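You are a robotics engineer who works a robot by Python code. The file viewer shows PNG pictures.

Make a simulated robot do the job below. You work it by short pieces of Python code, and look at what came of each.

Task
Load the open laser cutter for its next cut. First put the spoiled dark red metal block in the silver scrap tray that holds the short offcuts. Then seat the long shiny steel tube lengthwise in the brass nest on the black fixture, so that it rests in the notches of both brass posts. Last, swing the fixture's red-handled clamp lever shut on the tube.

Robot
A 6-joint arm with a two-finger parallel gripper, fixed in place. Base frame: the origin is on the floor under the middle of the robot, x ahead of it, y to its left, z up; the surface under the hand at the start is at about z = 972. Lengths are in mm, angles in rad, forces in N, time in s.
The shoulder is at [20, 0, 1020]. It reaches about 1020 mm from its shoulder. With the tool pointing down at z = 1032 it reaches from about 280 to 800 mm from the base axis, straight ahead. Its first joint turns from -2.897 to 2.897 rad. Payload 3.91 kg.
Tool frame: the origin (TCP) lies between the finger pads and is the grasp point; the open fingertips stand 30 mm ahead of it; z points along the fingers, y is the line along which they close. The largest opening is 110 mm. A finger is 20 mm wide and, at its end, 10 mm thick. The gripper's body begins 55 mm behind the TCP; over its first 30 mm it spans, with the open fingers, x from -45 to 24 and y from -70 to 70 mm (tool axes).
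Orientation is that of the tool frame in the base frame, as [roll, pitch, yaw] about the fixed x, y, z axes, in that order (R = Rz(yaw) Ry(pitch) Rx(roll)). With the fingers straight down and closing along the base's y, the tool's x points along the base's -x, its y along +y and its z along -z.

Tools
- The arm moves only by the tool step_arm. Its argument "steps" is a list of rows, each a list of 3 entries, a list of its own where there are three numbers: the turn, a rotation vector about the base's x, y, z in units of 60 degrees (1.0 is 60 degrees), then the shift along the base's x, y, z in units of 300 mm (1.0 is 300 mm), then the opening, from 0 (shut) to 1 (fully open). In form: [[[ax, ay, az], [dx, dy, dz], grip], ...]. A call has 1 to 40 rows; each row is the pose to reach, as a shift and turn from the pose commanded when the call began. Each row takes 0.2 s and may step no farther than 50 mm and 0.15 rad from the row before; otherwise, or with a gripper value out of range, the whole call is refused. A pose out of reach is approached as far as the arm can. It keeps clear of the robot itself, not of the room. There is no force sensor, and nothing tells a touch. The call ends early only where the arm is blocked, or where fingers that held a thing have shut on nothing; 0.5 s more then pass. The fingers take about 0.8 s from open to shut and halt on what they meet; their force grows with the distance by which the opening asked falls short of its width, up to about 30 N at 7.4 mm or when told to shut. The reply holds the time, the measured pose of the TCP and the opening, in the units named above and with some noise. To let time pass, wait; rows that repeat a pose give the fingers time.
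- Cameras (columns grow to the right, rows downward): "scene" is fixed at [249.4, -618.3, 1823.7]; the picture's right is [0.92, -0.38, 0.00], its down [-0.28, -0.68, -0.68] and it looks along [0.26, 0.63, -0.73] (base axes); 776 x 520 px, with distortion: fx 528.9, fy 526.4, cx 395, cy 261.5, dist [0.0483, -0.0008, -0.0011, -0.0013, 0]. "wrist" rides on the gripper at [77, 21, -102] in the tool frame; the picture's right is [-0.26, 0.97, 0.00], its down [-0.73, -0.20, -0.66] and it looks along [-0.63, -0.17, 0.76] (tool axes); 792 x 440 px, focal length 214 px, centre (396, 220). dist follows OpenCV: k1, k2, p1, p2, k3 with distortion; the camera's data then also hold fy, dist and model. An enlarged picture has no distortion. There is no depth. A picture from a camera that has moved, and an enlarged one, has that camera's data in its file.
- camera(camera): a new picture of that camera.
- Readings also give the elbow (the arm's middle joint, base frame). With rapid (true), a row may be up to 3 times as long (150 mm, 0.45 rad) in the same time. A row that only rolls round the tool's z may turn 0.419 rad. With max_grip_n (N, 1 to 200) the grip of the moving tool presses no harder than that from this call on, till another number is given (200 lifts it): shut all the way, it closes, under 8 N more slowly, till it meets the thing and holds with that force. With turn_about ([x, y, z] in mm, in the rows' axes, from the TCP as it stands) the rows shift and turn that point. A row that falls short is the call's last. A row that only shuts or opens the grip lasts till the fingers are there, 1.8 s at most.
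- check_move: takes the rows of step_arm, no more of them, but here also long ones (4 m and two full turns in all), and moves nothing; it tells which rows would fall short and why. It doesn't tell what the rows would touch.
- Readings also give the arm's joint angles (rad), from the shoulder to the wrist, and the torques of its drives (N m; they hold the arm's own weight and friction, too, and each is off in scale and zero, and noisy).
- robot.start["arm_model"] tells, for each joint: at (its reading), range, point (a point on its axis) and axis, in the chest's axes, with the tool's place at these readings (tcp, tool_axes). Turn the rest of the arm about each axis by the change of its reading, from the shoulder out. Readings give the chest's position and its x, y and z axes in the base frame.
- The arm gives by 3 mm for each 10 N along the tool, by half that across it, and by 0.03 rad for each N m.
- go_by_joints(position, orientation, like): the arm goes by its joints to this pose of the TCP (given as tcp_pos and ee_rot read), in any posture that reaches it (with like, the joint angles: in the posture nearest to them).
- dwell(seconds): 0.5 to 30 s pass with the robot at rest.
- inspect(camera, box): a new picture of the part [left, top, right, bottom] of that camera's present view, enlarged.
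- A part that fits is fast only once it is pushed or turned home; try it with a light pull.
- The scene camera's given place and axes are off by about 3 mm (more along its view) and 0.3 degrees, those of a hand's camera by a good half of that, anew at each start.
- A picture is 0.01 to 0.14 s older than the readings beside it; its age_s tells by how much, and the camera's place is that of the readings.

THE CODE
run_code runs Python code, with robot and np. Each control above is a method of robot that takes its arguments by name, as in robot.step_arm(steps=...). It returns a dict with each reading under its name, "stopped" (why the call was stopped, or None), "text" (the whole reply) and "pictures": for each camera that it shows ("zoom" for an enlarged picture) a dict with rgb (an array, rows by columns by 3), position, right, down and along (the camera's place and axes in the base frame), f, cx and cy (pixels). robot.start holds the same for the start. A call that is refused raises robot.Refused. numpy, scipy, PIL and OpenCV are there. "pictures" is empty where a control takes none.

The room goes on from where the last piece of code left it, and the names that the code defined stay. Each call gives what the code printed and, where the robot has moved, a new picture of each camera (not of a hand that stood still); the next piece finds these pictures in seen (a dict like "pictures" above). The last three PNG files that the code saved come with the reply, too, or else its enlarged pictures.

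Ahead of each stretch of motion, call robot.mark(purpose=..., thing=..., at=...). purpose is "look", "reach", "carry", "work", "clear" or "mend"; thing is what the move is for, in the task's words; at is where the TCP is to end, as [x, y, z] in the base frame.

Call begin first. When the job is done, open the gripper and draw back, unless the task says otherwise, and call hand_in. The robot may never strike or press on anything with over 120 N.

Request:
begin()

```text
The code runs in /workdir/runs/start0.
time_s: 0.0
tcp_pos: [290.1, -226.6, 1241.8]
ee_rot: [-3.138, 0.002, 3.14]
opening: 110.2
joint angles: [0.696, -0.044, 0.0, 1.517, 0.0, 1.667, -0.696]
joint torques: [-0.17, -6.13, 0.1, -10.02, 0.14, 0.19, -0.1]
elbow: [-16.3, 30.5, 1437.0]
chest position: [-0.4, -0.3, 1019.1]
chest axes: [[1.0, 0.0, 0.0], [0.0, 1.0, 0.0], [0.0, 0.0, 1.0]]
at 0 s; pictures: scene, wrist
```

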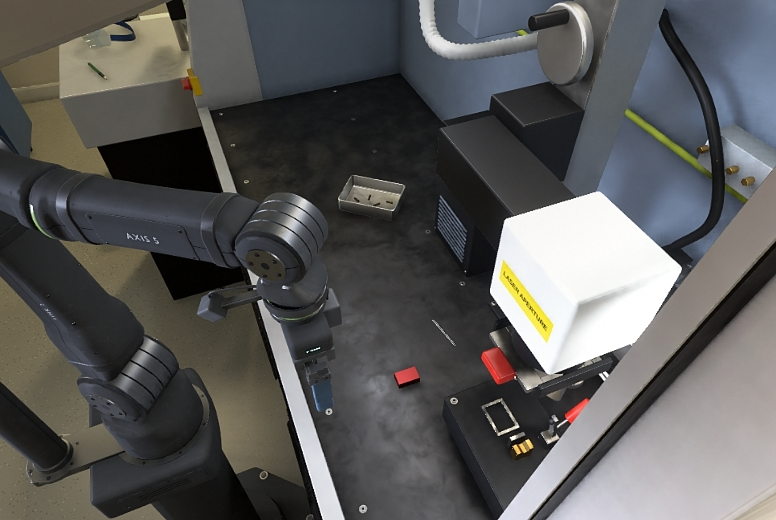

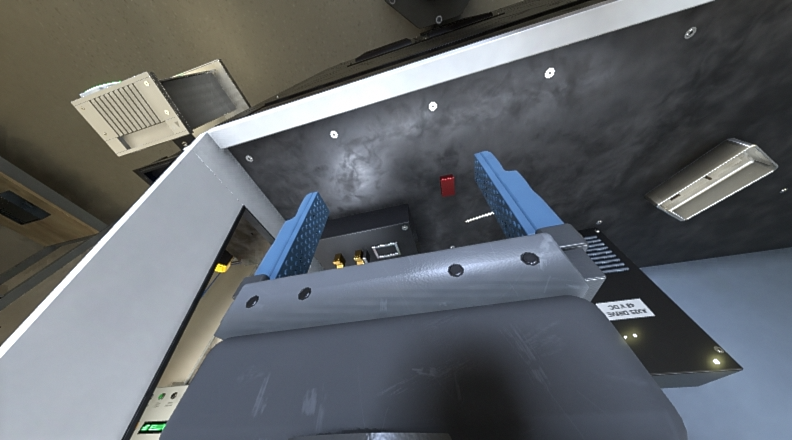

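```python
import pprint
s=robot.start
for k,v in s.items():
    if k not in('pictures',): 
        print(k); pprint.pprint(v)
for k,v in s['pictures'].items():
    print(k,{a:b for a,b in v.items() if a!='rgb'})
from PIL import Image
def zoom(cam,box,name):
    r=robot.inspect(camera=cam,box=box)
    p=r['pictures']['zoom']
    Image.fromarray(p['rgb']).save(name+'.png')
    print(name,p['rgb'].shape,{a:b for a,b in p.items() if a!='rgb'})
    return p
z_fix=zoom('scene',[450,330,610,480],'fix')
z_bt=zoom('scene',[375,305,475,400],'bt')
z_tray=zoom('scene',[325,160,420,235],'tray')
```

```text
stopped
None
text
('time_s: 0.0\n'
 'tcp_pos: [290.1, -226.6, 1241.8]\n'
 'ee_rot: [-3.138, 0.002, 3.14]\n'
 'opening: 110.2\n'
 'joint angles: [0.696, -0.044, 0.0, 1.517, 0.0, 1.667, -0.696]\n'
 'joint torques: [-0.17, -6.13, 0.1, -10.02, 0.14, 0.19, -0.1]\n'
 'elbow: [-16.3, 30.5, 1437.0]\n'
 'chest position: [-0.4, -0.3, 1019.1]\n'
 'chest axes: [[1.0, 0.0, 0.0], [0.0, 1.0, 0.0], [0.0, 0.0, 1.0]]')
time_s
0.0
tcp_pos
[290.1, -226.6, 1241.8]
ee_rot
[-3.138, 0.002, 3.14]
opening
110.2
joint angles
[0.696, -0.044, 0.0, 1.517, 0.0, 1.667, -0.696]
joint torques
[-0.17, -6.13, 0.1, -10.02, 0.14, 0.19, -0.1]
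elbow
[-16.3, 30.5, 1437.0]
chest position
[-0.4, -0.3, 1019.1]
chest axes
[[1.0, 0.0, 0.0], [0.0, 1.0, 0.0], [0.0, 0.0, 1.0]]
arm_model
{'at': [0.69656, -0.04346, 0.0, 1.51669, 0.0, 1.66627, -0.69604],
 'axis': [[0.0, 0.0, -1.0],
          [0.6416, 0.7671, 0.0],
          [0.0, 0.0, 0.0],
          [0.6416, 0.7671, 0.0],
          [0.7634, -0.6385, 0.0974],
          [0.6416, 0.7671, 0.0],
          [0.0016, -0.0013, -1.0]],
 'point': [[20.0, 0.0, -170.0],
           [20.0, 0.0, 0.0],
           [15.8, 3.5, 125.9],
           [-17.0, 30.9, 418.3],
           [83.0, -52.7, 400.9],
           [290.6, -226.4, 427.4],
           [290.8, -226.5, 357.4]],
 'range': [[-2.86234, 2.86234],
           [-1.46608, 2.05949],
           [0.0, 0.0],
           [0.03491, 2.6529],
           [-2.86234, 2.86234],
           [-2.00713, 2.00713],
           [-3.00197, 3.00197]],
 'slides': [False, False, False, False, False, False, False],
 'tcp': [291.0, -226.6, 222.4],
 'tool_axes': [[-1.0, 0.0005, -0.0016],
               [0.0005, 1.0, -0.0013],
               [0.0016, -0.0013, -1.0]]}
scene {'position': array([ 249.4, -618.3, 1823.7]), 'right': array([ 0.9235, -0.3837,  0.    ]), 'down': array([-0.2805, -0.6752, -0.6822]), 'along': array([ 0.2617,  0.63  , -0.7312]), 'f': 528.9, 'cx': 395.0, 'cy': 261.5, 'fy': 526.4, 'dist': array([ 0.0483, -0.0008, -0.0011, -0.0013,  0.    ]), 'model': 'radial', 'age_s': 0.035}
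wrist {'position': array([ 212.9, -204.4, 1344.3]), 'right': array([ 2.583e-01,  9.661e-01, -2.000e-04]), 'down': array([ 0.7286, -0.1948,  0.6566]), 'along': array([ 0.6343, -0.1697, -0.7543]), 'f': 213.9, 'cx': 396.0, 'cy': 220.0, 'age_s': 0.051}
fix (519, 776, 3) {'position': array([ 249.4, -618.3, 1823.7]), 'right': array([ 0.9235, -0.3837,  0.    ]), 'down': array([-0.2805, -0.6752, -0.6822]), 'along': array([ 0.2617,  0.63  , -0.7312]), 'f': 1836.7, 'cx': -77.9, 'cy': -237.6, 'age_s': 0.035}
bt (519, 776, 3) {'position': array([ 249.4, -618.3, 1823.7]), 'right': array([ 0.9235, -0.3837,  0.    ]), 'down': array([-0.2805, -0.6752, -0.6822]), 'along': array([ 0.2617,  0.63  , -0.7312]), 'f': 2887.6, 'cx': 224.2, 'cy': -238.6, 'age_s': 0.035}
tray (519, 776, 3) {'position': array([ 249.4, -618.3, 1823.7]), 'right': array([ 0.9235, -0.3837,  0.    ]), 'down': array([-0.2805, -0.6752, -0.6822]), 'along': array([ 0.2617,  0.63  , -0.7312]), 'f': 3655.7, 'cx': 543.0, 'cy': 703.1, 'age_s': 0.035}
at 0 s; pictures: fix.png, bt.png, tray.png
```

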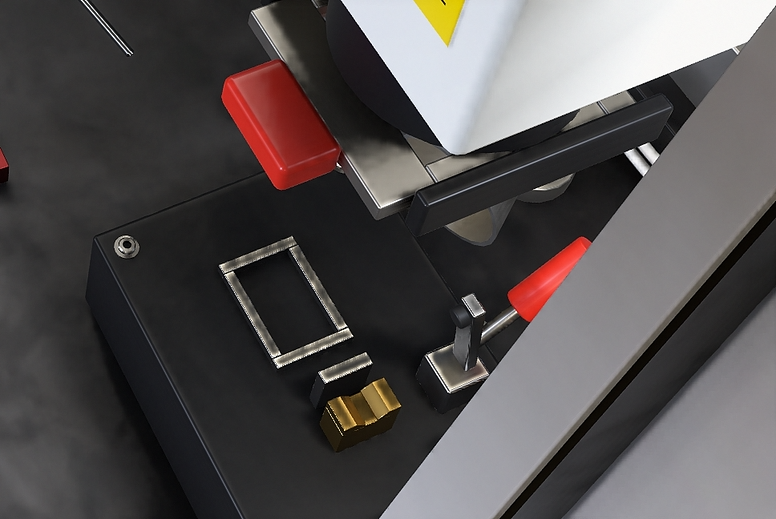

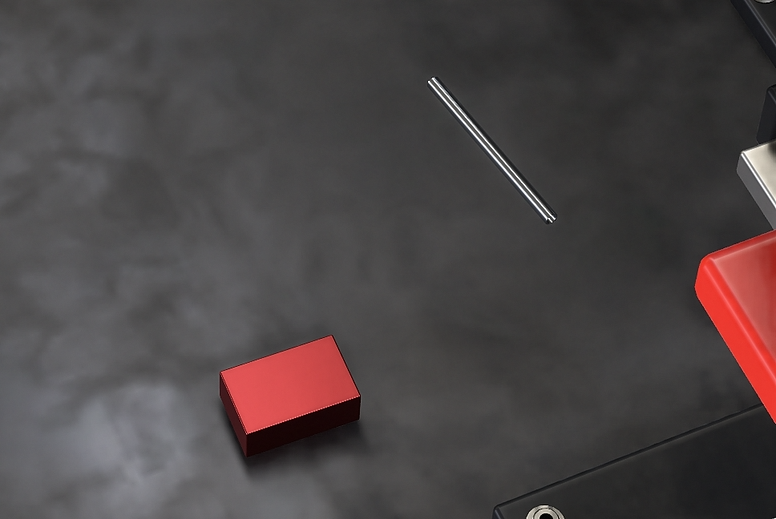

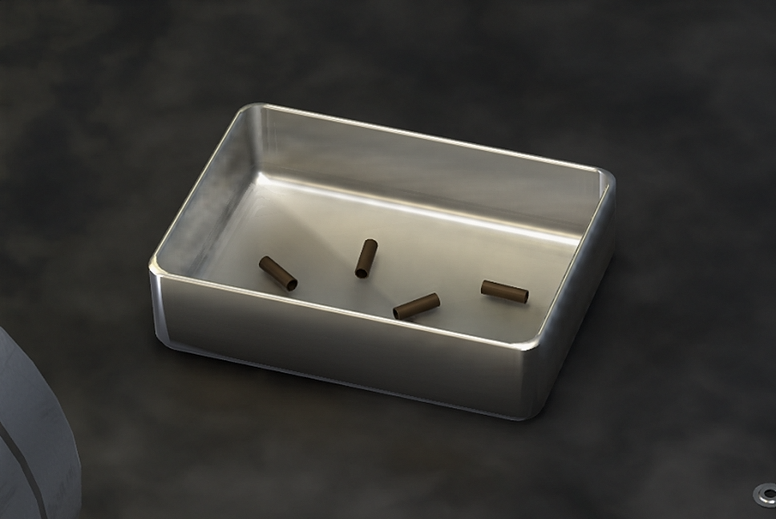

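```python
w_fix=zoom('wrist',[315,205,425,280],'wfix')
w_bt=zoom('wrist',[415,165,505,230],'wbt')
w_tray=zoom('wrist',[640,130,790,230],'wtray')
```

```text
wfix (440, 792, 3) {'position': array([ 212.9, -204.4, 1344.3]), 'right': array([ 2.583e-01,  9.661e-01, -2.000e-04]), 'down': array([ 0.7286, -0.1948,  0.6566]), 'along': array([ 0.6343, -0.1697, -0.7543]), 'f': 1254.8, 'cx': 548.5, 'cy': 88.0, 'age_s': 0.051}
wbt (440, 792, 3) {'position': array([ 212.9, -204.4, 1344.3]), 'right': array([ 2.583e-01,  9.661e-01, -2.000e-04]), 'down': array([ 0.7286, -0.1948,  0.6566]), 'along': array([ 0.6343, -0.1697, -0.7543]), 'f': 1447.8, 'cx': -37.2, 'cy': 372.3, 'age_s': 0.051}
wtray (440, 792, 3) {'position': array([ 212.9, -204.4, 1344.3]), 'right': array([ 2.583e-01,  9.661e-01, -2.000e-04]), 'down': array([ 0.7286, -0.1948,  0.6566]), 'along': array([ 0.6343, -0.1697, -0.7543]), 'f': 941.1, 'cx': -950.4, 'cy': 396.0, 'age_s': 0.051}
at 0 s; pictures: wfix.png, wbt.png, wtray.png
```

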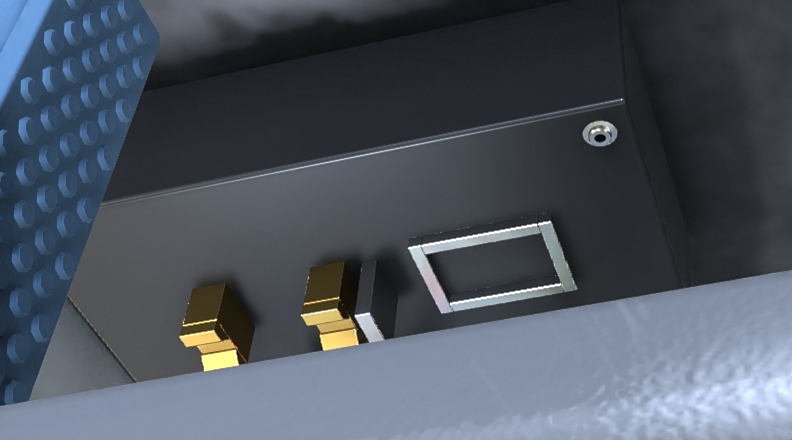

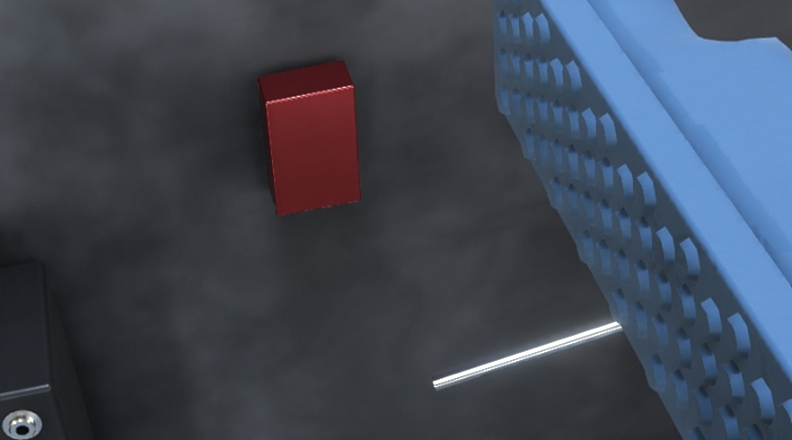

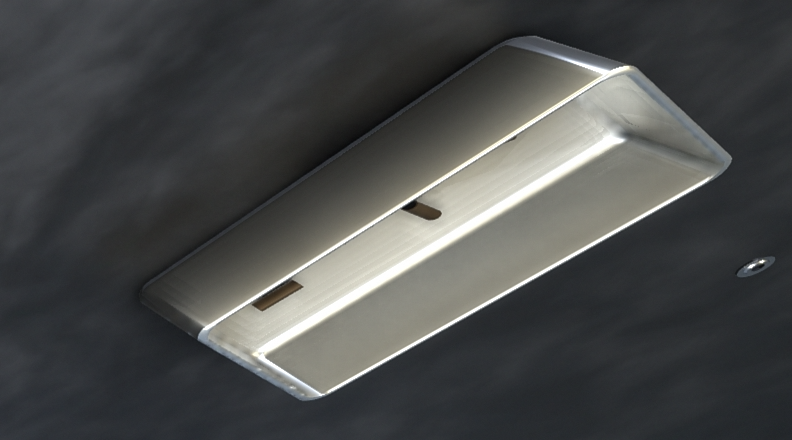

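```python
import cv2
np.set_printoptions(precision=1,suppress=True)
def ray(p,u,v):
    if 'dist' in p and p['dist'] is not None:
        K=np.array([[p['f'],0,p['cx']],[0,p['fy'],p['cy']],[0,0,1]])
        x,y=cv2.undistortPoints(np.array([[[u,v]]],float),K,np.array(p['dist']))[0,0]
    else:
        x=(u-p['cx'])/p['f']; y=(v-p['cy'])/p['f']
    d=x*p['right']+y*p['down']+p['along']
    return np.array(p['position'],float),d/np.linalg.norm(d)
def onz(p,u,v,z):
    o,d=ray(p,u,v); return o+d*(z-o[2])/d[2]
def tri(*obs):
    A=np.zeros((3,3));b=np.zeros(3);rs=[]
    for p,u,v in obs:
        o,d=ray(p,u,v);M=np.eye(3)-np.outer(d,d);A+=M;b+=M@o;rs.append((o,M))
    X=np.linalg.solve(A,b)
    return X,np.array([np.linalg.norm(M@(X-o)) for o,M in rs])
def proj(p,X):
    d=np.array(X,float)-p['position']; z=d@p['along']; x=d@p['right']/z; y=d@p['down']/z
    if 'dist' in p:
        k1,k2,p1,p2,k3=p['dist'];r2=x*x+y*y;k=1+k1*r2+k2*r2*r2
        x,y=x*k+2*p1*x*y+p2*(r2+2*x*x),y*k+p1*(r2+2*y*y)+2*p2*x*y
    return np.array([p['cx']+p['f']*x,p['cy']+p.get('fy',p['f'])*y])
print('block top')
for a,b in [((220,372),(352,86)),((247,433),(266,101)),((360,395),(277,215)),((332,335),(360,202))]:
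    print(tri((z_bt,*a),(w_bt,*b)))
print('block bot',tri((z_bt,247,457),(w_bt,258,78)))
print('tube end',tri((z_bt,553,220),(w_bt,434,385)))
print('tube',onz(z_bt,553,220,975),onz(z_bt,432,79,975))
print('screw',tri((z_fix,126,245),(w_fix,600,135)))
print('fix corner',tri((z_fix,95,238),(w_fix,624,101)))
print('frame')
for a,b in [((220,266),(550,221)),((278,367),(409,247)),((352,335),(442,313)),((293,237),(577,289))]:
    print(tri((z_fix,*a),(w_fix,*b)))
print('post1')
for a,b in [((328,403),(345,306)),((343,430),(301,314))]:
    print(tri((z_fix,*a),(w_fix,*b)))
print('stop')
for a,b in [((319,373),(369,312)),((325,383),(355,315))]:
    print(tri((z_fix,*a),(w_fix,*b)))
print('tray')
for a,b in [((152,270),(200,336)),((535,347),(312,400)),((614,174),(730,162)),((250,104),(628,66))]:
    print(tri((z_tray,*a),(w_tray,*b)))
```

```text
block top
(array([ 441.5, -151.5,  984.5]), array([0.9, 0.9]))
(array([ 441.1, -175.3,  983.2]), array([1., 1.]))
(array([ 480.9, -177. ,  983.7]), array([1.1, 1.1]))
(array([ 481.7, -152.7,  984.4]), array([0.8, 0.8]))
block bot (array([ 441.1, -175.8,  969.2]), array([0.6, 0.6]))
tube end (array([ 576.6, -132. ,  969.7]), array([1., 1.]))
tube [ 575.2 -134.   975. ] [562.4 -62.4 975. ]
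screw (array([ 501.2, -262.7, 1032.3]), array([0.9, 0.9]))
fix corner (array([ 490.5, -252. , 1029.2]), array([0.5, 0.5]))
frame
(array([ 536.6, -289.8, 1033.8]), array([0.8, 0.8]))
(array([ 536.4, -343.5, 1034.2]), array([0.9, 0.9]))
(array([ 575. , -343.4, 1034.9]), array([0.8, 0.8]))
(array([ 576. , -289.7, 1033.6]), array([0.7, 0.7]))
post1
(array([ 543.8, -370.5, 1049.3]), array([0.4, 0.4]))
(array([ 541.1, -385.3, 1053. ]), array([0.7, 0.7]))
stop
(array([ 544.2, -359.9, 1054.9]), array([0.7, 0.7]))
(array([ 544. , -365. , 1055.4]), array([0.7, 0.7]))
tray
(array([ 443.7,   86.2, 1164.8]), array([37.1, 37.1]))
(array([ 576.7,  197. , 1062.3]), array([13., 13.]))
(array([675.1, 484.4, 908.6]), array([64.1, 64.1]))
(array([616.7, 568.9, 856. ]), array([12.5, 12.5]))
at 0 s; pictures: none, as the robot has not moved
```

```python
for z in (972,1000,1010):
    print(z,[onz(z_tray,*a,z) for a in [(152,270),(535,347),(614,174),(250,104)]])
    print('  w',[onz(w_tray,*a,z) for a in [(200,336),(312,400),(730,162),(628,66)]])
print('bottom',onz(z_tray,165,345,971),onz(z_tray,530,420,971), onz(w_tray,140,295,971),onz(w_tray,515,38,971))
z_head=zoom('scene',[470,180,700,420],'head')
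z_cl=zoom('scene',[500,385,600,470],'clamp')
z_tube=zoom('scene',[420,310,470,355],'tube')
```

```text
972 [array([506.3, 365.2, 972. ]), array([617.1, 274.2, 972. ]), array([680.6, 351.6, 972. ]), array([570.7, 442.4, 972. ])]
  w [array([635.3, 274.1, 972. ]), array([700.1, 352.9, 972. ]), array([583.8, 446.1, 972. ]), array([519.9, 369.8, 972. ])]
1000 [array([ 497.8,  332.9, 1000. ]), array([ 605. ,  244.9, 1000. ]), array([ 666.5,  319.8, 1000. ]), array([ 560.1,  407.5, 1000. ])]
  w [array([ 603.5,  238.2, 1000. ]), array([ 663.5,  311. , 1000. ]), array([ 555.9,  397.2, 1000. ]), array([ 496.8,  326.6, 1000. ])]
1010 [array([ 494.8,  321.3, 1010. ]), array([ 600.7,  234.4, 1010. ]), array([ 661.4,  308.4, 1010. ]), array([ 556.3,  395.1, 1010. ])]
  w [array([ 592.2,  225.3, 1010. ]), array([ 650.4,  296. , 1010. ]), array([ 545.9,  379.7, 1010. ]), array([ 488.5,  311.2, 1010. ])]
bottom [498.  326.1 971. ] [601.5 241.  971. ] [599.9 234.8 971. ] [495.1 319.2 971. ]
head (519, 776, 3) {'position': array([ 249.4, -618.3, 1823.7]), 'right': array([ 0.9, -0.4,  0. ]), 'down': array([-0.3, -0.7, -0.7]), 'along': array([ 0.3,  0.6, -0.7]), 'f': 1143.2, 'cx': -18.1, 'cy': 176.4, 'age_s': 0.035}
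clamp (519, 776, 3) {'position': array([ 249.4, -618.3, 1823.7]), 'right': array([ 0.9, -0.4,  0. ]), 'down': array([-0.3, -0.7, -0.7]), 'along': array([ 0.3,  0.6, -0.7]), 'f': 3240.3, 'cx': -554.8, 'cy': -754.7, 'age_s': 0.035}
tube (519, 776, 3) {'position': array([ 249.4, -618.3, 1823.7]), 'right': array([ 0.9, -0.4,  0. ]), 'down': array([-0.3, -0.7, -0.7]), 'along': array([ 0.3,  0.6, -0.7]), 'f': 6088.6, 'cx': -187.5, 'cy': -561.2, 'age_s': 0.035}
at 0 s; pictures: head.png, clamp.png, tube.png
```

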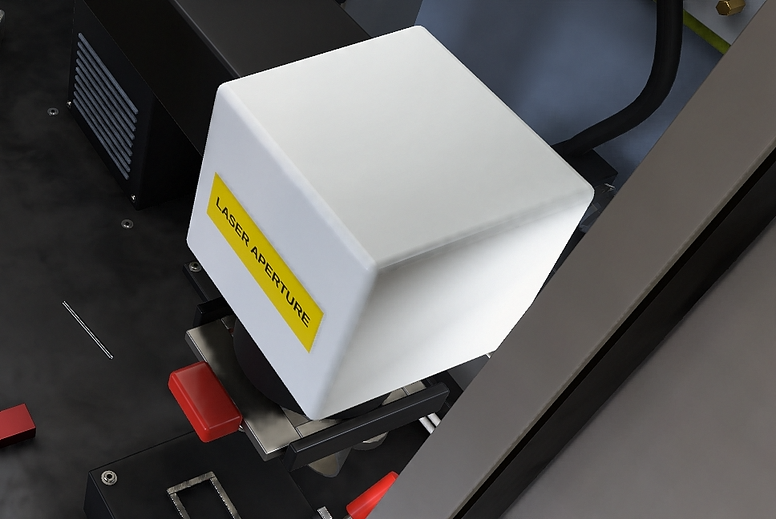

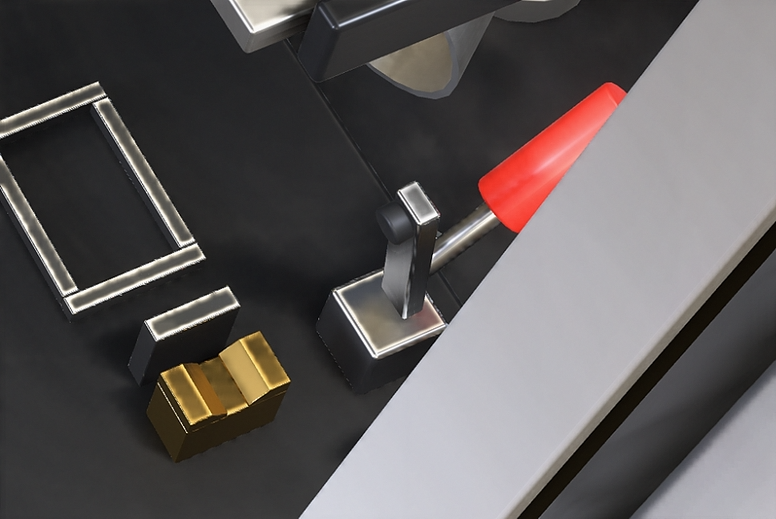

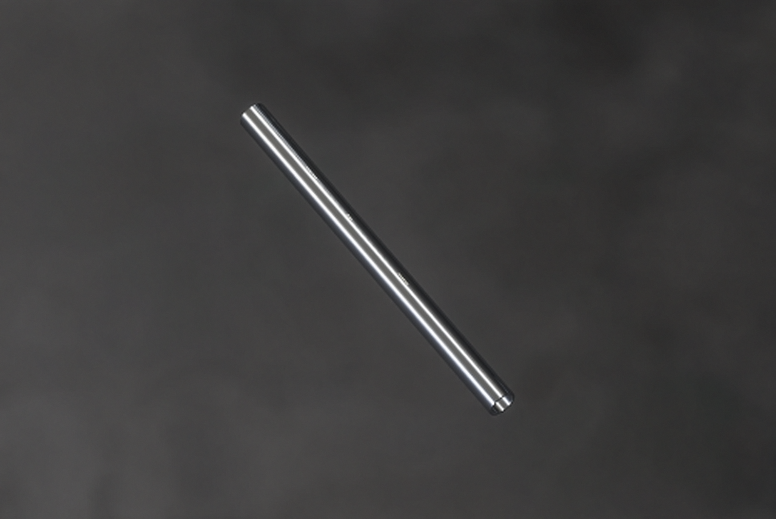

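```python
from scipy.spatial.transform import Rotation as Rot, Slerp
R0=np.diag([-1.,1,-1])
def Rz(d): return Rot.from_euler('z',d,degrees=True).as_matrix()
def Ry(d): return Rot.from_euler('y',d,degrees=True).as_matrix()
def Rx(d): return Rot.from_euler('x',d,degrees=True).as_matrix()
cmd={'p':np.array([290.3,-226.6,1241.8]),'R':Rot.from_euler('xyz',s['ee_rot']).as_matrix(),'g':1.0}
def plan(wps,vmax=38,wmax=0.11,blend=40,start=None):
    """wps: list of (p,R,g). corner-rounded path, eased at both ends"""
    st=start or cmd
    P=[st['p']]+[np.array(w[0],float) for w in wps]; Rs=[st['R']]+[w[1] for w in wps]; G=[st['g']]+[w[2] for w in wps]
    rv=[Rot.from_matrix(R@st['R'].T).as_rotvec() for R in Rs]
    Q=np.array([np.r_[p,r,g] for p,r,g in zip(P,rv,G)])
    def L(a,b): return max(np.linalg.norm(a[:3]-b[:3])/vmax,np.linalg.norm(a[3:6]-b[3:6])/wmax,1e-6)
    pts=[Q[0]]
    for i in range(1,len(Q)-1):
        l1=np.linalg.norm(Q[i,:3]-Q[i-1,:3]);l2=np.linalg.norm(Q[i+1,:3]-Q[i,:3])
        a=Q[i]+(Q[i-1]-Q[i])*min(0.5,blend/max(l1,1e-6)); b=Q[i]+(Q[i+1]-Q[i])*min(0.5,blend/max(l2,1e-6))
        for t in np.linspace(0,1,13): pts.append((1-t)**2*a+2*t*(1-t)*Q[i]+t*t*b)
    pts.append(Q[-1]); pts=np.array(pts)
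    S=np.r_[0,np.cumsum([L(pts[i],pts[i+1]) for i in range(len(pts)-1)])]
    n=int(np.ceil(S[-1]))+2
    v=np.ones(n); 
    if n>=4: v[0]=v[-1]=0.33; v[1]=v[-2]=0.7
    else: v[0]=v[-1]=0.5
    ss=np.cumsum(v)/v.sum()*S[-1]
    out=np.array([np.interp(ss,S,pts[:,k]) for k in range(7)]).T
    return [(q[:3],Rot.from_rotvec(q[3:6]).as_matrix()@st['R'],float(q[6])) for q in out]
def rows_of(poses):
    return [[list(map(float,Rot.from_matrix(R@cmd['R'].T).as_rotvec()/np.radians(60))),list(map(float,(np.array(p)-cmd['p'])/300)),float(np.clip(g,0,1))] for p,R,g in poses]
log=[]
def run(poses,**kw):
    r=robot.step_arm(steps=rows_of(poses),**kw)
    p,R,g=poses[-1]; cmd.update(p=np.array(p,float),R=R,g=g)
    print(r['text']); print('stopped',r['stopped'],'cmd',cmd['p'])
    log.append(r); return r
robot.mark(purpose='reach',thing='spoiled dark red metal block',at=[461,-164,1004])
ps=plan([([461,-164,1110],Rz(-2.3)@R0,0.5),([461,-164,1060],Rz(-2.3)@R0,0.5)])
print(len(ps)); print(robot.check_move(steps=rows_of(ps))['text'])
r=run(ps)
```

```text
10
every row is in reach
time_s: 2.4
tcp_pos: [459.5, -165.1, 1061.1]
ee_rot: [3.137, -0.006, 3.104]
opening: 54.9
joint angles: [0.36, 0.321, 0.0, 1.593, 0.003, 1.23, -0.323]
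joint torques: [0.14, -14.59, 0.27, -8.96, 0.25, 0.13, -0.14]
elbow: [115.6, -36.9, 1430.4]
joints allow a turn about the tool's z of: [3.316, -2.618]
chest position: [-0.4, -0.3, 1019.1]
chest axes: [[1.0, 0.0, 0.0], [0.0, 1.0, 0.0], [0.0, 0.0, 1.0]]
stopped None cmd [ 461. -164. 1060.]
at 2 s; pictures: scene, wrist
```

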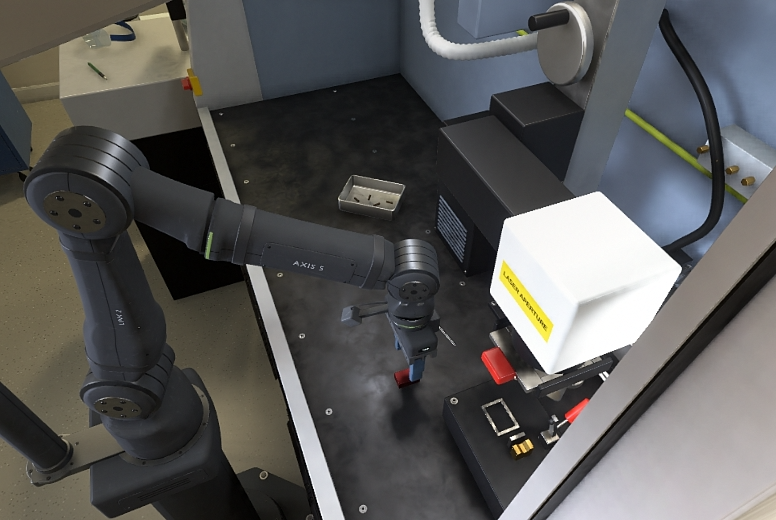

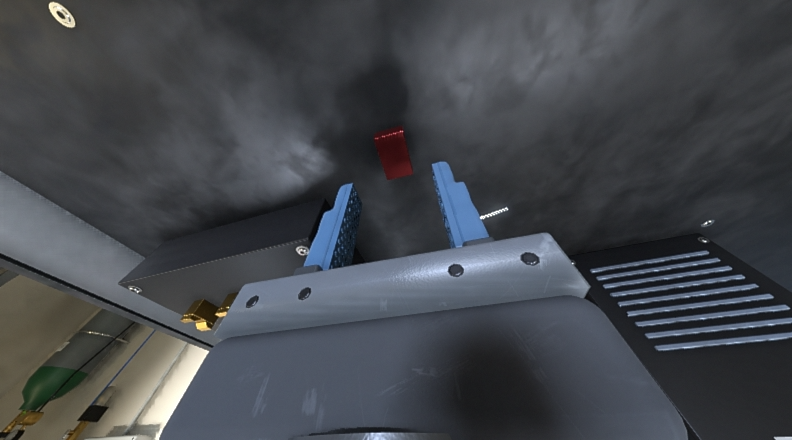

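```python
W1=seen['wrist'];S1=seen['scene']
w1_b=zoom('wrist',[330,115,470,195],'w1b')
w1_f=zoom('wrist',[150,270,270,340],'w1f')
s1_g=zoom('scene',[340,290,470,395],'s1g')
```

```text
w1b (440, 792, 3) {'position': array([ 383.5, -140.6, 1162.5]), 'right': array([0.3, 1. , 0. ]), 'down': array([ 0.7, -0.2,  0.7]), 'along': array([ 0.6, -0.2, -0.8]), 'f': 1176.4, 'cx': 374.0, 'cy': 577.5, 'age_s': 0.046}
w1f (440, 792, 3) {'position': array([ 383.5, -140.6, 1162.5]), 'right': array([0.3, 1. , 0. ]), 'down': array([ 0.7, -0.2,  0.7]), 'along': array([ 0.6, -0.2, -0.8]), 'f': 1344.4, 'cx': 1565.1, 'cy': -314.3, 'age_s': 0.046}
s1g (519, 776, 3) {'position': array([ 249.4, -618.3, 1823.7]), 'right': array([ 0.9, -0.4,  0. ]), 'down': array([-0.3, -0.7, -0.7]), 'along': array([ 0.3,  0.6, -0.7]), 'f': 2610.0, 'cx': 338.4, 'cy': -141.2, 'age_s': 0.03}
at 2 s; pictures: w1b.png, w1f.png, s1g.png
```

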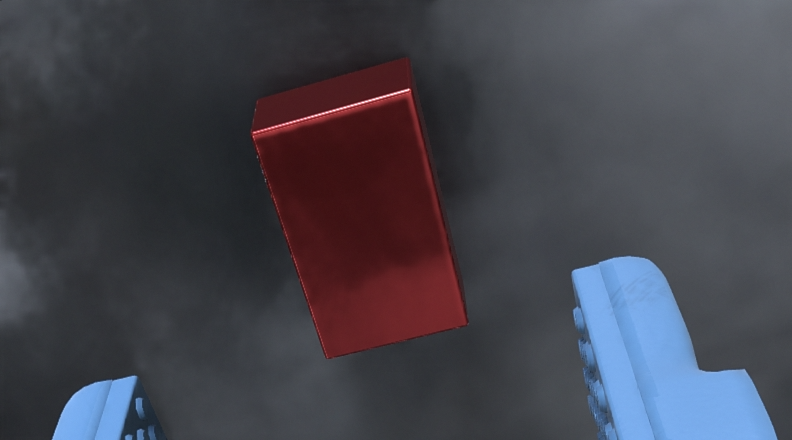

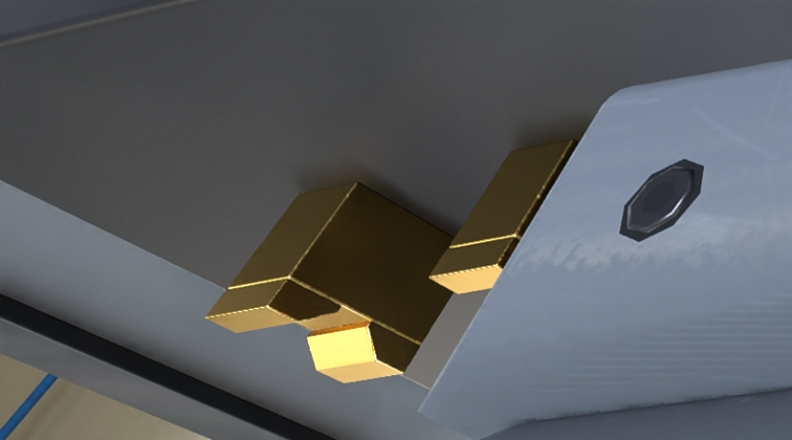

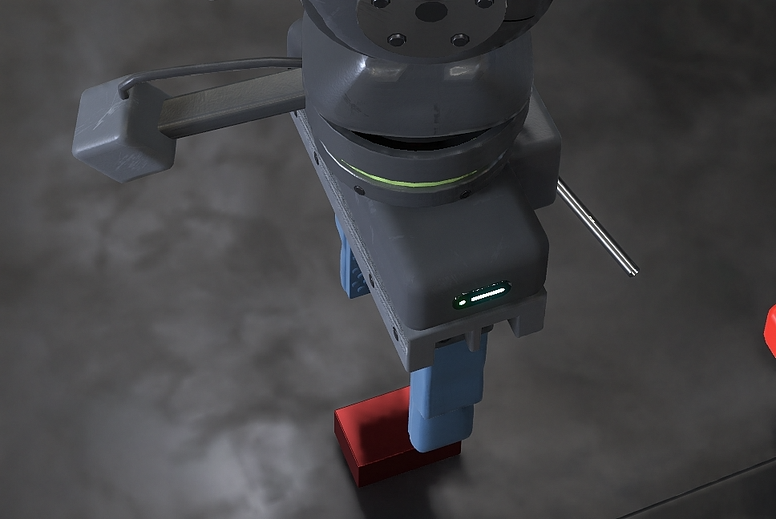

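```python
for a,b,c in [((220,372),(352,86),(411,89)),((247,433),(266,101),(252,133)),((360,395),(277,215),(327,359)),((332,335),(360,202),(468,325))]:
    print(tri((z_bt,*a),(w_bt,*b),(w1_b,*c)),tri((w_bt,*b),(w1_b,*c)),tri((z_bt,*a),(w1_b,*c)))
print('bot',tri((z_bt,247,457),(w_bt,258,78),(w1_b,257,100)),tri((w_bt,258,78),(w1_b,257,100)),tri((w_bt,345,62),(w1_b,409,58)))
print('post2 top front -y',tri((w_fix,180,337),(w1_f,205,318)))
print('post2 top front +y',tri((w_fix,215,331),(w1_f,268,306)))
print('post2 bot front +y',tri((w_fix,226,283),(w1_f,357,182)))
print('post1 top front -y',tri((w_fix,301,314),(w1_f,430,277)),tri((w_fix,301,314),(w1_f,430,277),(z_cl,188,424)))
print('post1 bot front -y',tri((w_fix,310,267),(w1_f,512,151)),tri((w_fix,310,267),(w1_f,512,151),(z_cl,175,461)))
# fingers in scene
R=Rot.from_euler('xyz',r['ee_rot']).as_matrix();t=np.array(r['tcp_pos'])
for q in [(10,-37.5,30),(-10,-37.5,30),(10,-27.5,30),(10,27.5,30)]:
    X=t+R@np.array(q); print(q,proj(s1_g,X),proj(w1_b,X))
```

```text
(array([ 441.1, -151.8,  985. ]), array([1.1, 0.7, 0.3])) (array([ 441.2, -152. ,  983.6]), array([0., 0.])) (array([ 441.1, -151.8,  986. ]), array([0.6, 0.6]))
(array([ 440.2, -176. ,  984.7]), array([1.3, 1. , 0.6])) (array([ 439.9, -176.3,  984.1]), array([0.4, 0.4])) (array([ 440.4, -176.2,  986.1]), array([0.8, 0.8]))
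(array([ 480.2, -177.6,  984.9]), array([1.4, 1. , 0.6])) (array([ 479.7, -177.9,  984.4]), array([0.4, 0.4])) (array([ 480.2, -177.7,  985.9]), array([0.9, 0.9]))
(array([ 481.2, -153.1,  984.9]), array([1. , 0.5, 0.5])) (array([ 480.7, -153.3,  984.9]), array([0.1, 0.1])) (array([ 481.2, -153.1,  985.5]), array([0.8, 0.8]))
bot (array([ 440.3, -176.4,  970.6]), array([1. , 0.5, 0.6])) (array([ 439.5, -176.4,  971.3]), array([0.2, 0.2])) (array([ 440.4, -151.6,  971.8]), array([0.2, 0.2]))
post2 top front -y (array([ 536.3, -430.6, 1057.6]), array([0.3, 0.3]))
post2 top front +y (array([ 536.3, -416.7, 1057.6]), array([0.2, 0.2]))
post2 bot front +y (array([ 536.3, -417.1, 1035. ]), array([0.2, 0.2]))
post1 top front -y (array([ 536.5, -383.2, 1057. ]), array([0.5, 0.5])) (array([ 539.5, -385.7, 1055.2]), array([1.5, 1.2, 1.2]))
post1 bot front -y (array([ 536.9, -383.4, 1034.2]), array([0.4, 0.4])) (array([ 540. , -385.8, 1032.3]), array([1.4, 1.2, 1.5]))
(10, -37.5, 30) [407.4 454.6] [ 61.9 382.1]
(-10, -37.5, 30) [461.4 436.9] [123.  501.5]
(10, -27.5, 30) [396.8 430.5] [134.2 364.5]
(10, 27.5, 30) [341.1 303.4] [562.9 260.4]
at 2 s; pictures: none, as the robot has not moved
```

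```python
ps=plan([([461,-164.5,1005],cmd['R'],0.42)],vmax=25)
ps.append((ps[-1][0],ps[-1][1],0.0))
r=run(ps)
```

```text
time_s: 4.7
tcp_pos: [461.9, -164.6, 1004.6]
ee_rot: [3.139, -0.004, 3.104]
opening: 24.0
joint angles: [0.358, 0.387, 0.0, 1.662, 0.003, 1.096, -0.323]
joint torques: [-0.12, -15.23, 0.09, -8.31, 0.17, 0.21, -0.08]
elbow: [142.8, -49.5, 1420.6]
joints allow a turn about the tool's z of: [3.316, -2.618]
chest position: [-0.4, -0.3, 1019.1]
chest axes: [[1.0, 0.0, 0.0], [0.0, 1.0, 0.0], [0.0, 0.0, 1.0]]
stopped None cmd [ 461.  -164.5 1005. ]
at 5 s; pictures: scene, wrist
```

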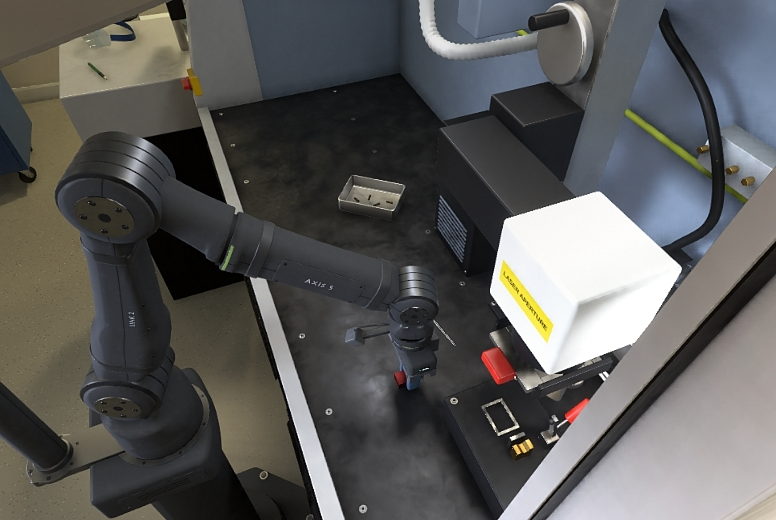

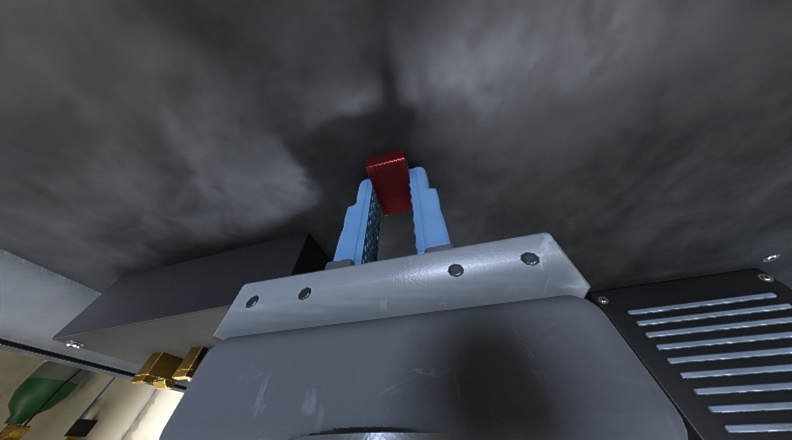

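```python
W2=seen['wrist'];S2=seen['scene'];r2=r
w2_b=zoom('wrist',[330,140,470,230],'w2b')
w2_f=zoom('wrist',[115,335,225,400],'w2f')
for a in [(262,261),(293,286),(371,242),(361,274),(396,314),(438,299),(483,287),(528,297)]:
    print(onz(z_tray,*a,977))
print('box',onz(S2,467,276,972),onz(S2,436,228,972))
print(tri((S2,467,271),(W2,603,300)),tri((S2,438,227),(W2,766,278)))
for z in (1100,1150,1200): print(z,onz(S2,438,129,z))
s2_g=zoom('scene',[340,310,470,400],'s2g')
```

```text
w2b (440, 792, 3) {'position': array([ 385.2, -141.3, 1108.1]), 'right': array([0.3, 1. , 0. ]), 'down': array([ 0.7, -0.2,  0.7]), 'along': array([ 0.6, -0.2, -0.8]), 'f': 1045.7, 'cx': 376.4, 'cy': 391.1, 'age_s': 0.051}
w2f (440, 792, 3) {'position': array([ 385.2, -141.3, 1108.1]), 'right': array([0.3, 1. , 0. ]), 'down': array([ 0.7, -0.2,  0.7]), 'along': array([ 0.6, -0.2, -0.8]), 'f': 1447.8, 'cx': 1925.8, 'cy': -778.5, 'age_s': 0.051}
[542.6 349.1 977. ]
[548.2 332.  977. ]
[582.3 344.  977. ]
[572.7 328.8 977. ]
[576.5 303.9 977. ]
[593.1 305.7 977. ]
[610.2 305.6 977. ]
[622.8 294.5 977. ]
box [680.5  16.7 972. ] [684.2 178.2 972. ]
(array([683.2,  23.2, 980. ]), array([0.2, 0.2])) (array([686. , 174.2, 978.8]), array([1.1, 1.1]))
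1100 [ 775.1  374.1 1100. ]
1150 [ 738.8  305.6 1150. ]
1200 [ 702.5  237.  1200. ]
s2g (519, 776, 3) {'position': array([ 249.4, -618.3, 1823.7]), 'right': array([ 0.9, -0.4,  0. ]), 'down': array([-0.3, -0.7, -0.7]), 'along': array([ 0.3,  0.6, -0.7]), 'f': 3047.0, 'cx': 330.1, 'cy': -280.4, 'age_s': 0.035}
at 5 s; pictures: w2b.png, w2f.png, s2g.png
```

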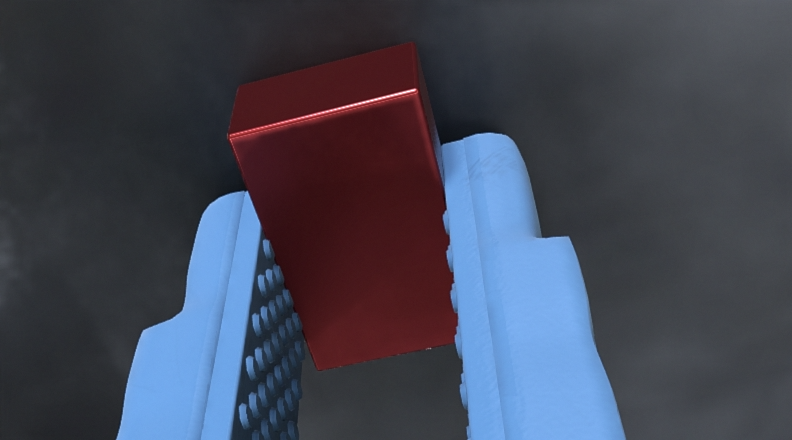

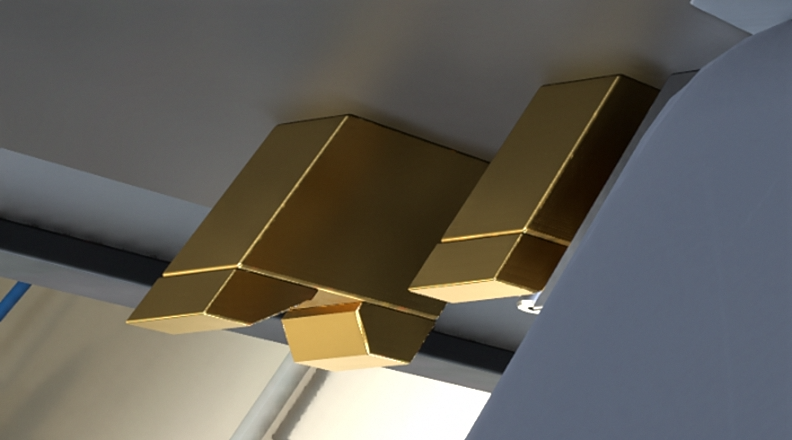

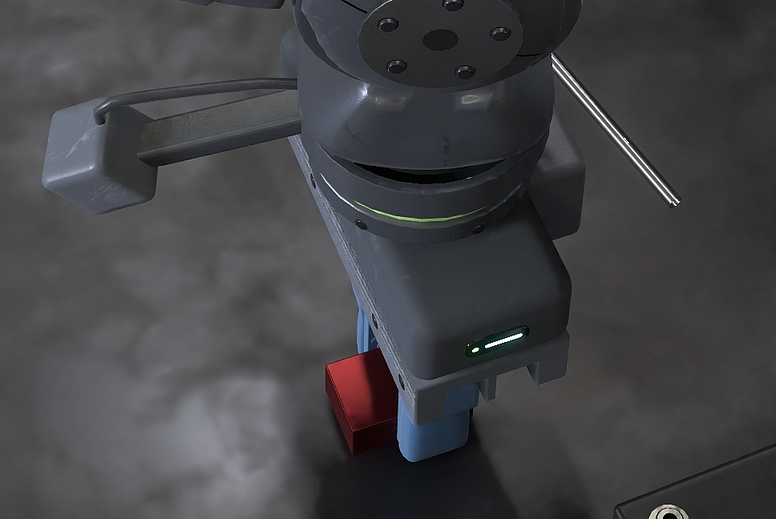

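```python
robot.mark(purpose='carry',thing='spoiled dark red metal block',at=[613,332,1008])
ps=plan([([463,-158,1075],cmd['R'],0),([510,30,1160],Rz(3)@R0,0)],blend=50)
print(len(ps)); print(robot.check_move(steps=rows_of(ps))['text'])
r=run(ps)
```

```text
10
every row is in reach
time_s: 7.1
tcp_pos: [512.5, 29.5, 1160.6]
ee_rot: [3.139, -0.005, -3.093]
opening: 24.0
joint angles: [-0.061, 0.305, 0.0, 1.351, 0.002, 1.489, 0.012]
joint torques: [0.24, -14.76, 0.18, -9.86, 0.24, 0.14, -0.14]
elbow: [115.9, 5.4, 1430.1]
joints allow a turn about the tool's z of: [2.967, -2.967]
chest position: [-0.4, -0.3, 1019.1]
chest axes: [[1.0, 0.0, 0.0], [0.0, 1.0, 0.0], [0.0, 0.0, 1.0]]
stopped None cmd [ 510.   30. 1160.]
at 7 s; pictures: scene, wrist
```

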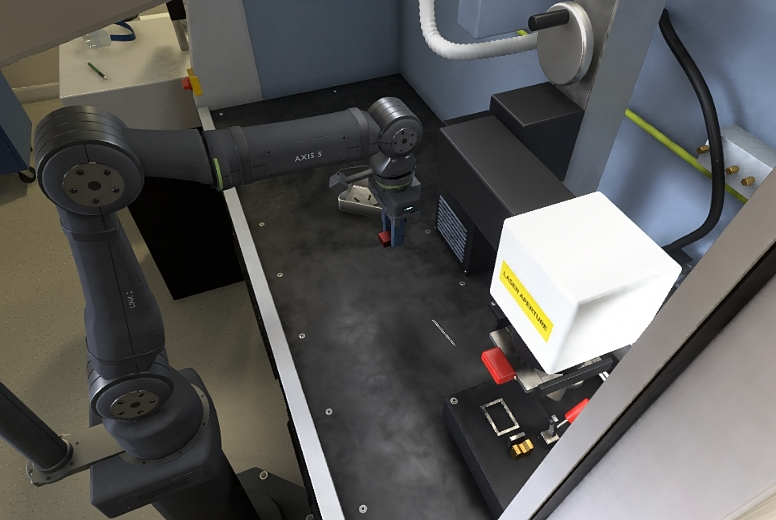

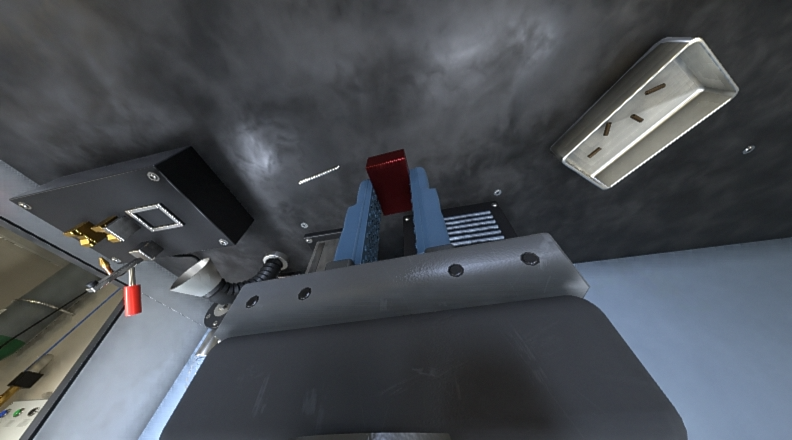

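```python
W3=seen['wrist'];S3=seen['scene'];r3=r
w3_c=zoom('wrist',[50,205,190,325],'w3c')
w3_t=zoom('wrist',[280,150,360,200],'w3t')
w3_tray=zoom('wrist',[545,30,750,195],'w3tray')
for z in (1150,1200,1250,1300,1350,1400):
    X=onz(S3,498,365,z); print(X,proj(W3,X),proj(s['pictures']['wrist'],X))
```

```text
w3c (440, 792, 3) {'position': array([ 435. ,   48.1, 1263.1]), 'right': array([0.2, 1. , 0. ]), 'down': array([ 0.7, -0.2,  0.7]), 'along': array([ 0.6, -0.1, -0.8]), 'f': 784.2, 'cx': 1408.0, 'cy': 55.0, 'age_s': 0.047}
w3t (440, 792, 3) {'position': array([ 435. ,   48.1, 1263.1]), 'right': array([0.2, 1. , 0. ]), 'down': array([ 0.7, -0.2,  0.7]), 'along': array([ 0.6, -0.1, -0.8]), 'f': 1882.2, 'cx': 1064.8, 'cy': 616.0, 'age_s': 0.047}
w3tray (440, 792, 3) {'position': array([ 435. ,   48.1, 1263.1]), 'right': array([0.2, 1. , 0. ]), 'down': array([ 0.7, -0.2,  0.7]), 'along': array([ 0.6, -0.1, -0.8]), 'f': 570.4, 'cx': -264.0, 'cy': 506.7, 'age_s': 0.047}
[ 550.1 -288.9 1150. ] [ 77.2 287. ] [399.2 296.8]
[ 527.8 -313.3 1200. ] [-61.3 335.3] [380.4 322. ]
[ 505.5 -337.8 1250. ] [-325.5  427.5] [355.2 355.7]
[ 483.2 -362.2 1300. ] [-1028.2   672.7] [319.7 403.4]
[ 460.8 -386.7 1350. ] [-8583.2  3309.5] [265.7 475.8]
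[ 438.5 -411.1 1400. ] [2870.  -687.8] [173.8 598.9]
at 7 s; pictures: w3c.png, w3t.png, w3tray.png
```

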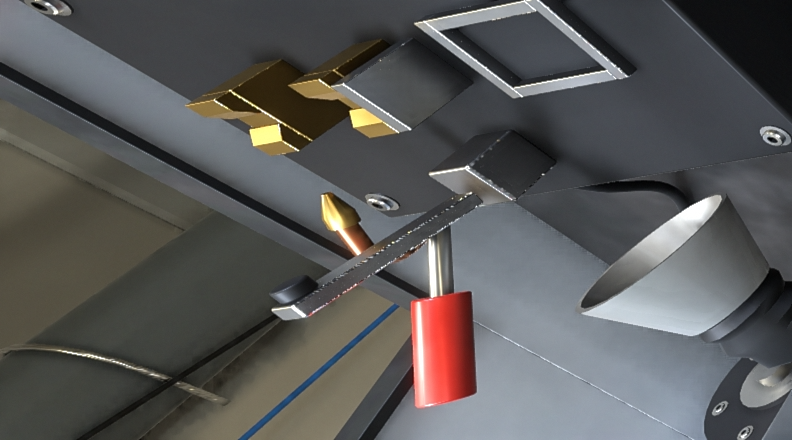

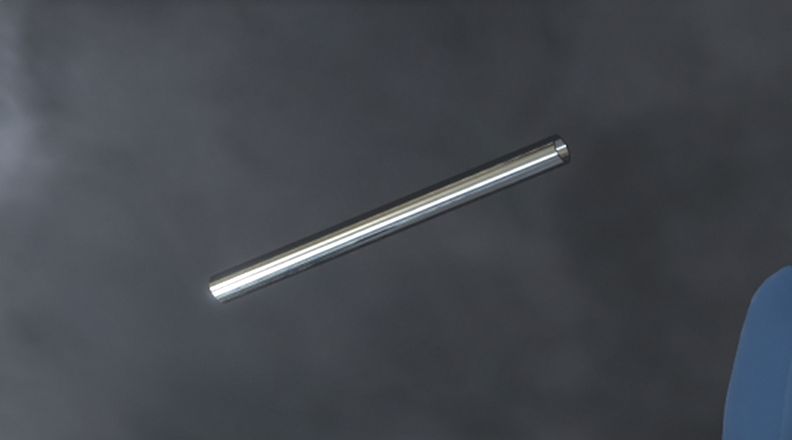

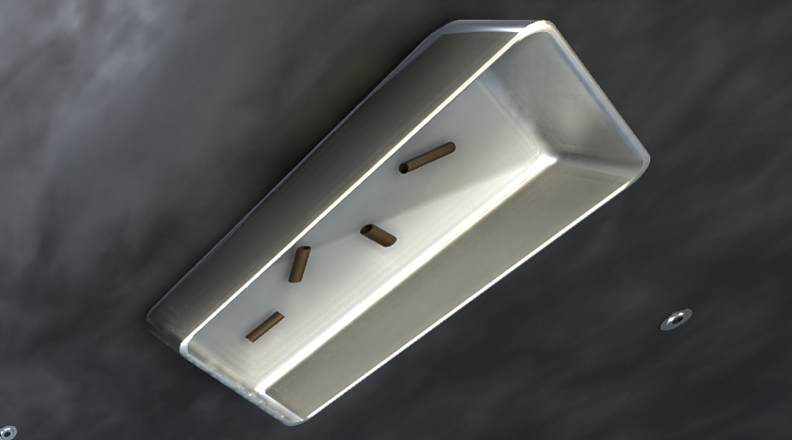

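```python
print('tube -y',tri((z_tube,503,404),(w3_t,215,290),(w_bt,434,385)),onz(w3_t,215,290,975),onz(z_tube,503,404,975))
print('tube +y',tri((z_tube,251,114),(w3_t,562,148)),onz(w3_t,562,148,975),onz(z_tube,251,114,975))
for a,b in [((152,270),(540,21)),((535,347),(181,352)),((614,174),(293,425)),((250,104),(649,163))]:
    print('tray',tri((z_tray,*a),(w3_tray,*b)))
for a,b in [((293,286),(404,168)),((361,274),(366,230)),((396,314),(305,249)),((483,287),(280,314)),((528,297),(249,339))]:
    print('offcut',tri((z_tray,*a),(w3_tray,*b)))
w3_c2=zoom('wrist',[75,235,175,322],'w3c2')
w3_c3=zoom('wrist',[60,208,140,255],'w3c3')
z_cl2=zoom('scene',[530,390,595,450],'clamp2')
for nm,px in [('bar far',(612,358)),('plate near corner',(527,388)),('plate left',(490,334)),('cube bottom',(549,374))]:
  for z in (1150,1200,1225,1250):
    X=onz(S3,*px,z); print(nm,X,proj(W3,X))
```

```text
tube -y (array([ 573.7, -133.8,  974.1]), array([1.5, 0.9, 1.8])) [ 573.5 -134.3  975. ] [ 575.  -133.5  975. ]
tube +y (array([561. , -64. , 975.6]), array([0.6, 0.6])) [560.6 -64.2 975. ] [561.9 -63.5 975. ]
tray (array([ 481.4,  264.7, 1057.8]), array([1.5, 1.5]))
tray (array([ 597.4,  228.3, 1014. ]), array([1.7, 1.7]))
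tray (array([ 660.8,  306.9, 1006.7]), array([3.6, 3.6]))
tray (array([587.9, 494.3, 928.4]), array([2., 2.]))
offcut (array([ 533.5,  289.3, 1013.9]), array([1.6, 1.6]))
offcut (array([ 561. ,  297.6, 1002.9]), array([2.1, 2.1]))
offcut (array([567. , 280.4, 996.8]), array([1.9, 1.9]))
offcut (array([602.9, 289.4, 988.9]), array([2.6, 2.6]))
offcut (array([617.3, 283.5, 984. ]), array([2.8, 2.8]))
w3c2 (440, 792, 3) {'position': array([ 435. ,   48.1, 1263.1]), 'right': array([0.2, 1. , 0. ]), 'down': array([ 0.7, -0.2,  0.7]), 'along': array([ 0.6, -0.1, -0.8]), 'f': 1081.7, 'cx': 1766.6, 'cy': -75.9, 'age_s': 0.047}
w3c3 (440, 792, 3) {'position': array([ 435. ,   48.1, 1263.1]), 'right': array([0.2, 1. , 0. ]), 'down': array([ 0.7, -0.2,  0.7]), 'along': array([ 0.6, -0.1, -0.8]), 'f': 2002.3, 'cx': 3167.1, 'cy': 112.3, 'age_s': 0.047}
clamp2 (519, 776, 3) {'position': array([ 249.4, -618.3, 1823.7]), 'right': array([ 0.9, -0.4,  0. ]), 'down': array([-0.3, -0.7, -0.7]), 'along': array([ 0.3,  0.6, -0.7]), 'f': 4586.8, 'cx': -1054.6, 'cy': -1111.4, 'age_s': 0.031}
bar far [ 711.5 -342.  1150. ] [176.4 350.1]
bar far [ 677.2 -362.5 1200. ] [105.5 387.5]
bar far [ 660.  -372.8 1225. ] [ 56.9 413.1]
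bar far [ 642.9 -383.  1250. ] [ -5.4 446. ]
plate near corner [ 568.8 -337.4 1150. ] [ 62.1 301.9]
plate near corner [ 545.1 -358.2 1200. ] [-65.7 348.4]
plate near corner [ 533.3 -368.6 1225. ] [-161.9  383.4]
plate near corner [ 521.4 -379.1 1250. ] [-297.2  432.6]
plate left [ 566.9 -235.9 1150. ] [139.3 290. ]
plate left [ 543.3 -264.3 1200. ] [ 16.6 338. ]
plate left [ 531.5 -278.5 1225. ] [-78.1 375. ]
plate left [ 519.7 -292.7 1250. ] [-214.9  428.6]
cube bottom [ 610.5 -329.9 1150. ] [110.1 318.9]
cube bottom [ 583.7 -351.4 1200. ] [  5.9 362.7]
cube bottom [ 570.3 -362.1 1225. ] [-69.9 394.5]
cube bottom [ 556.9 -372.8 1250. ] [-173.   437.8]
at 7 s; pictures: w3c2.png, w3c3.png, clamp2.png
```

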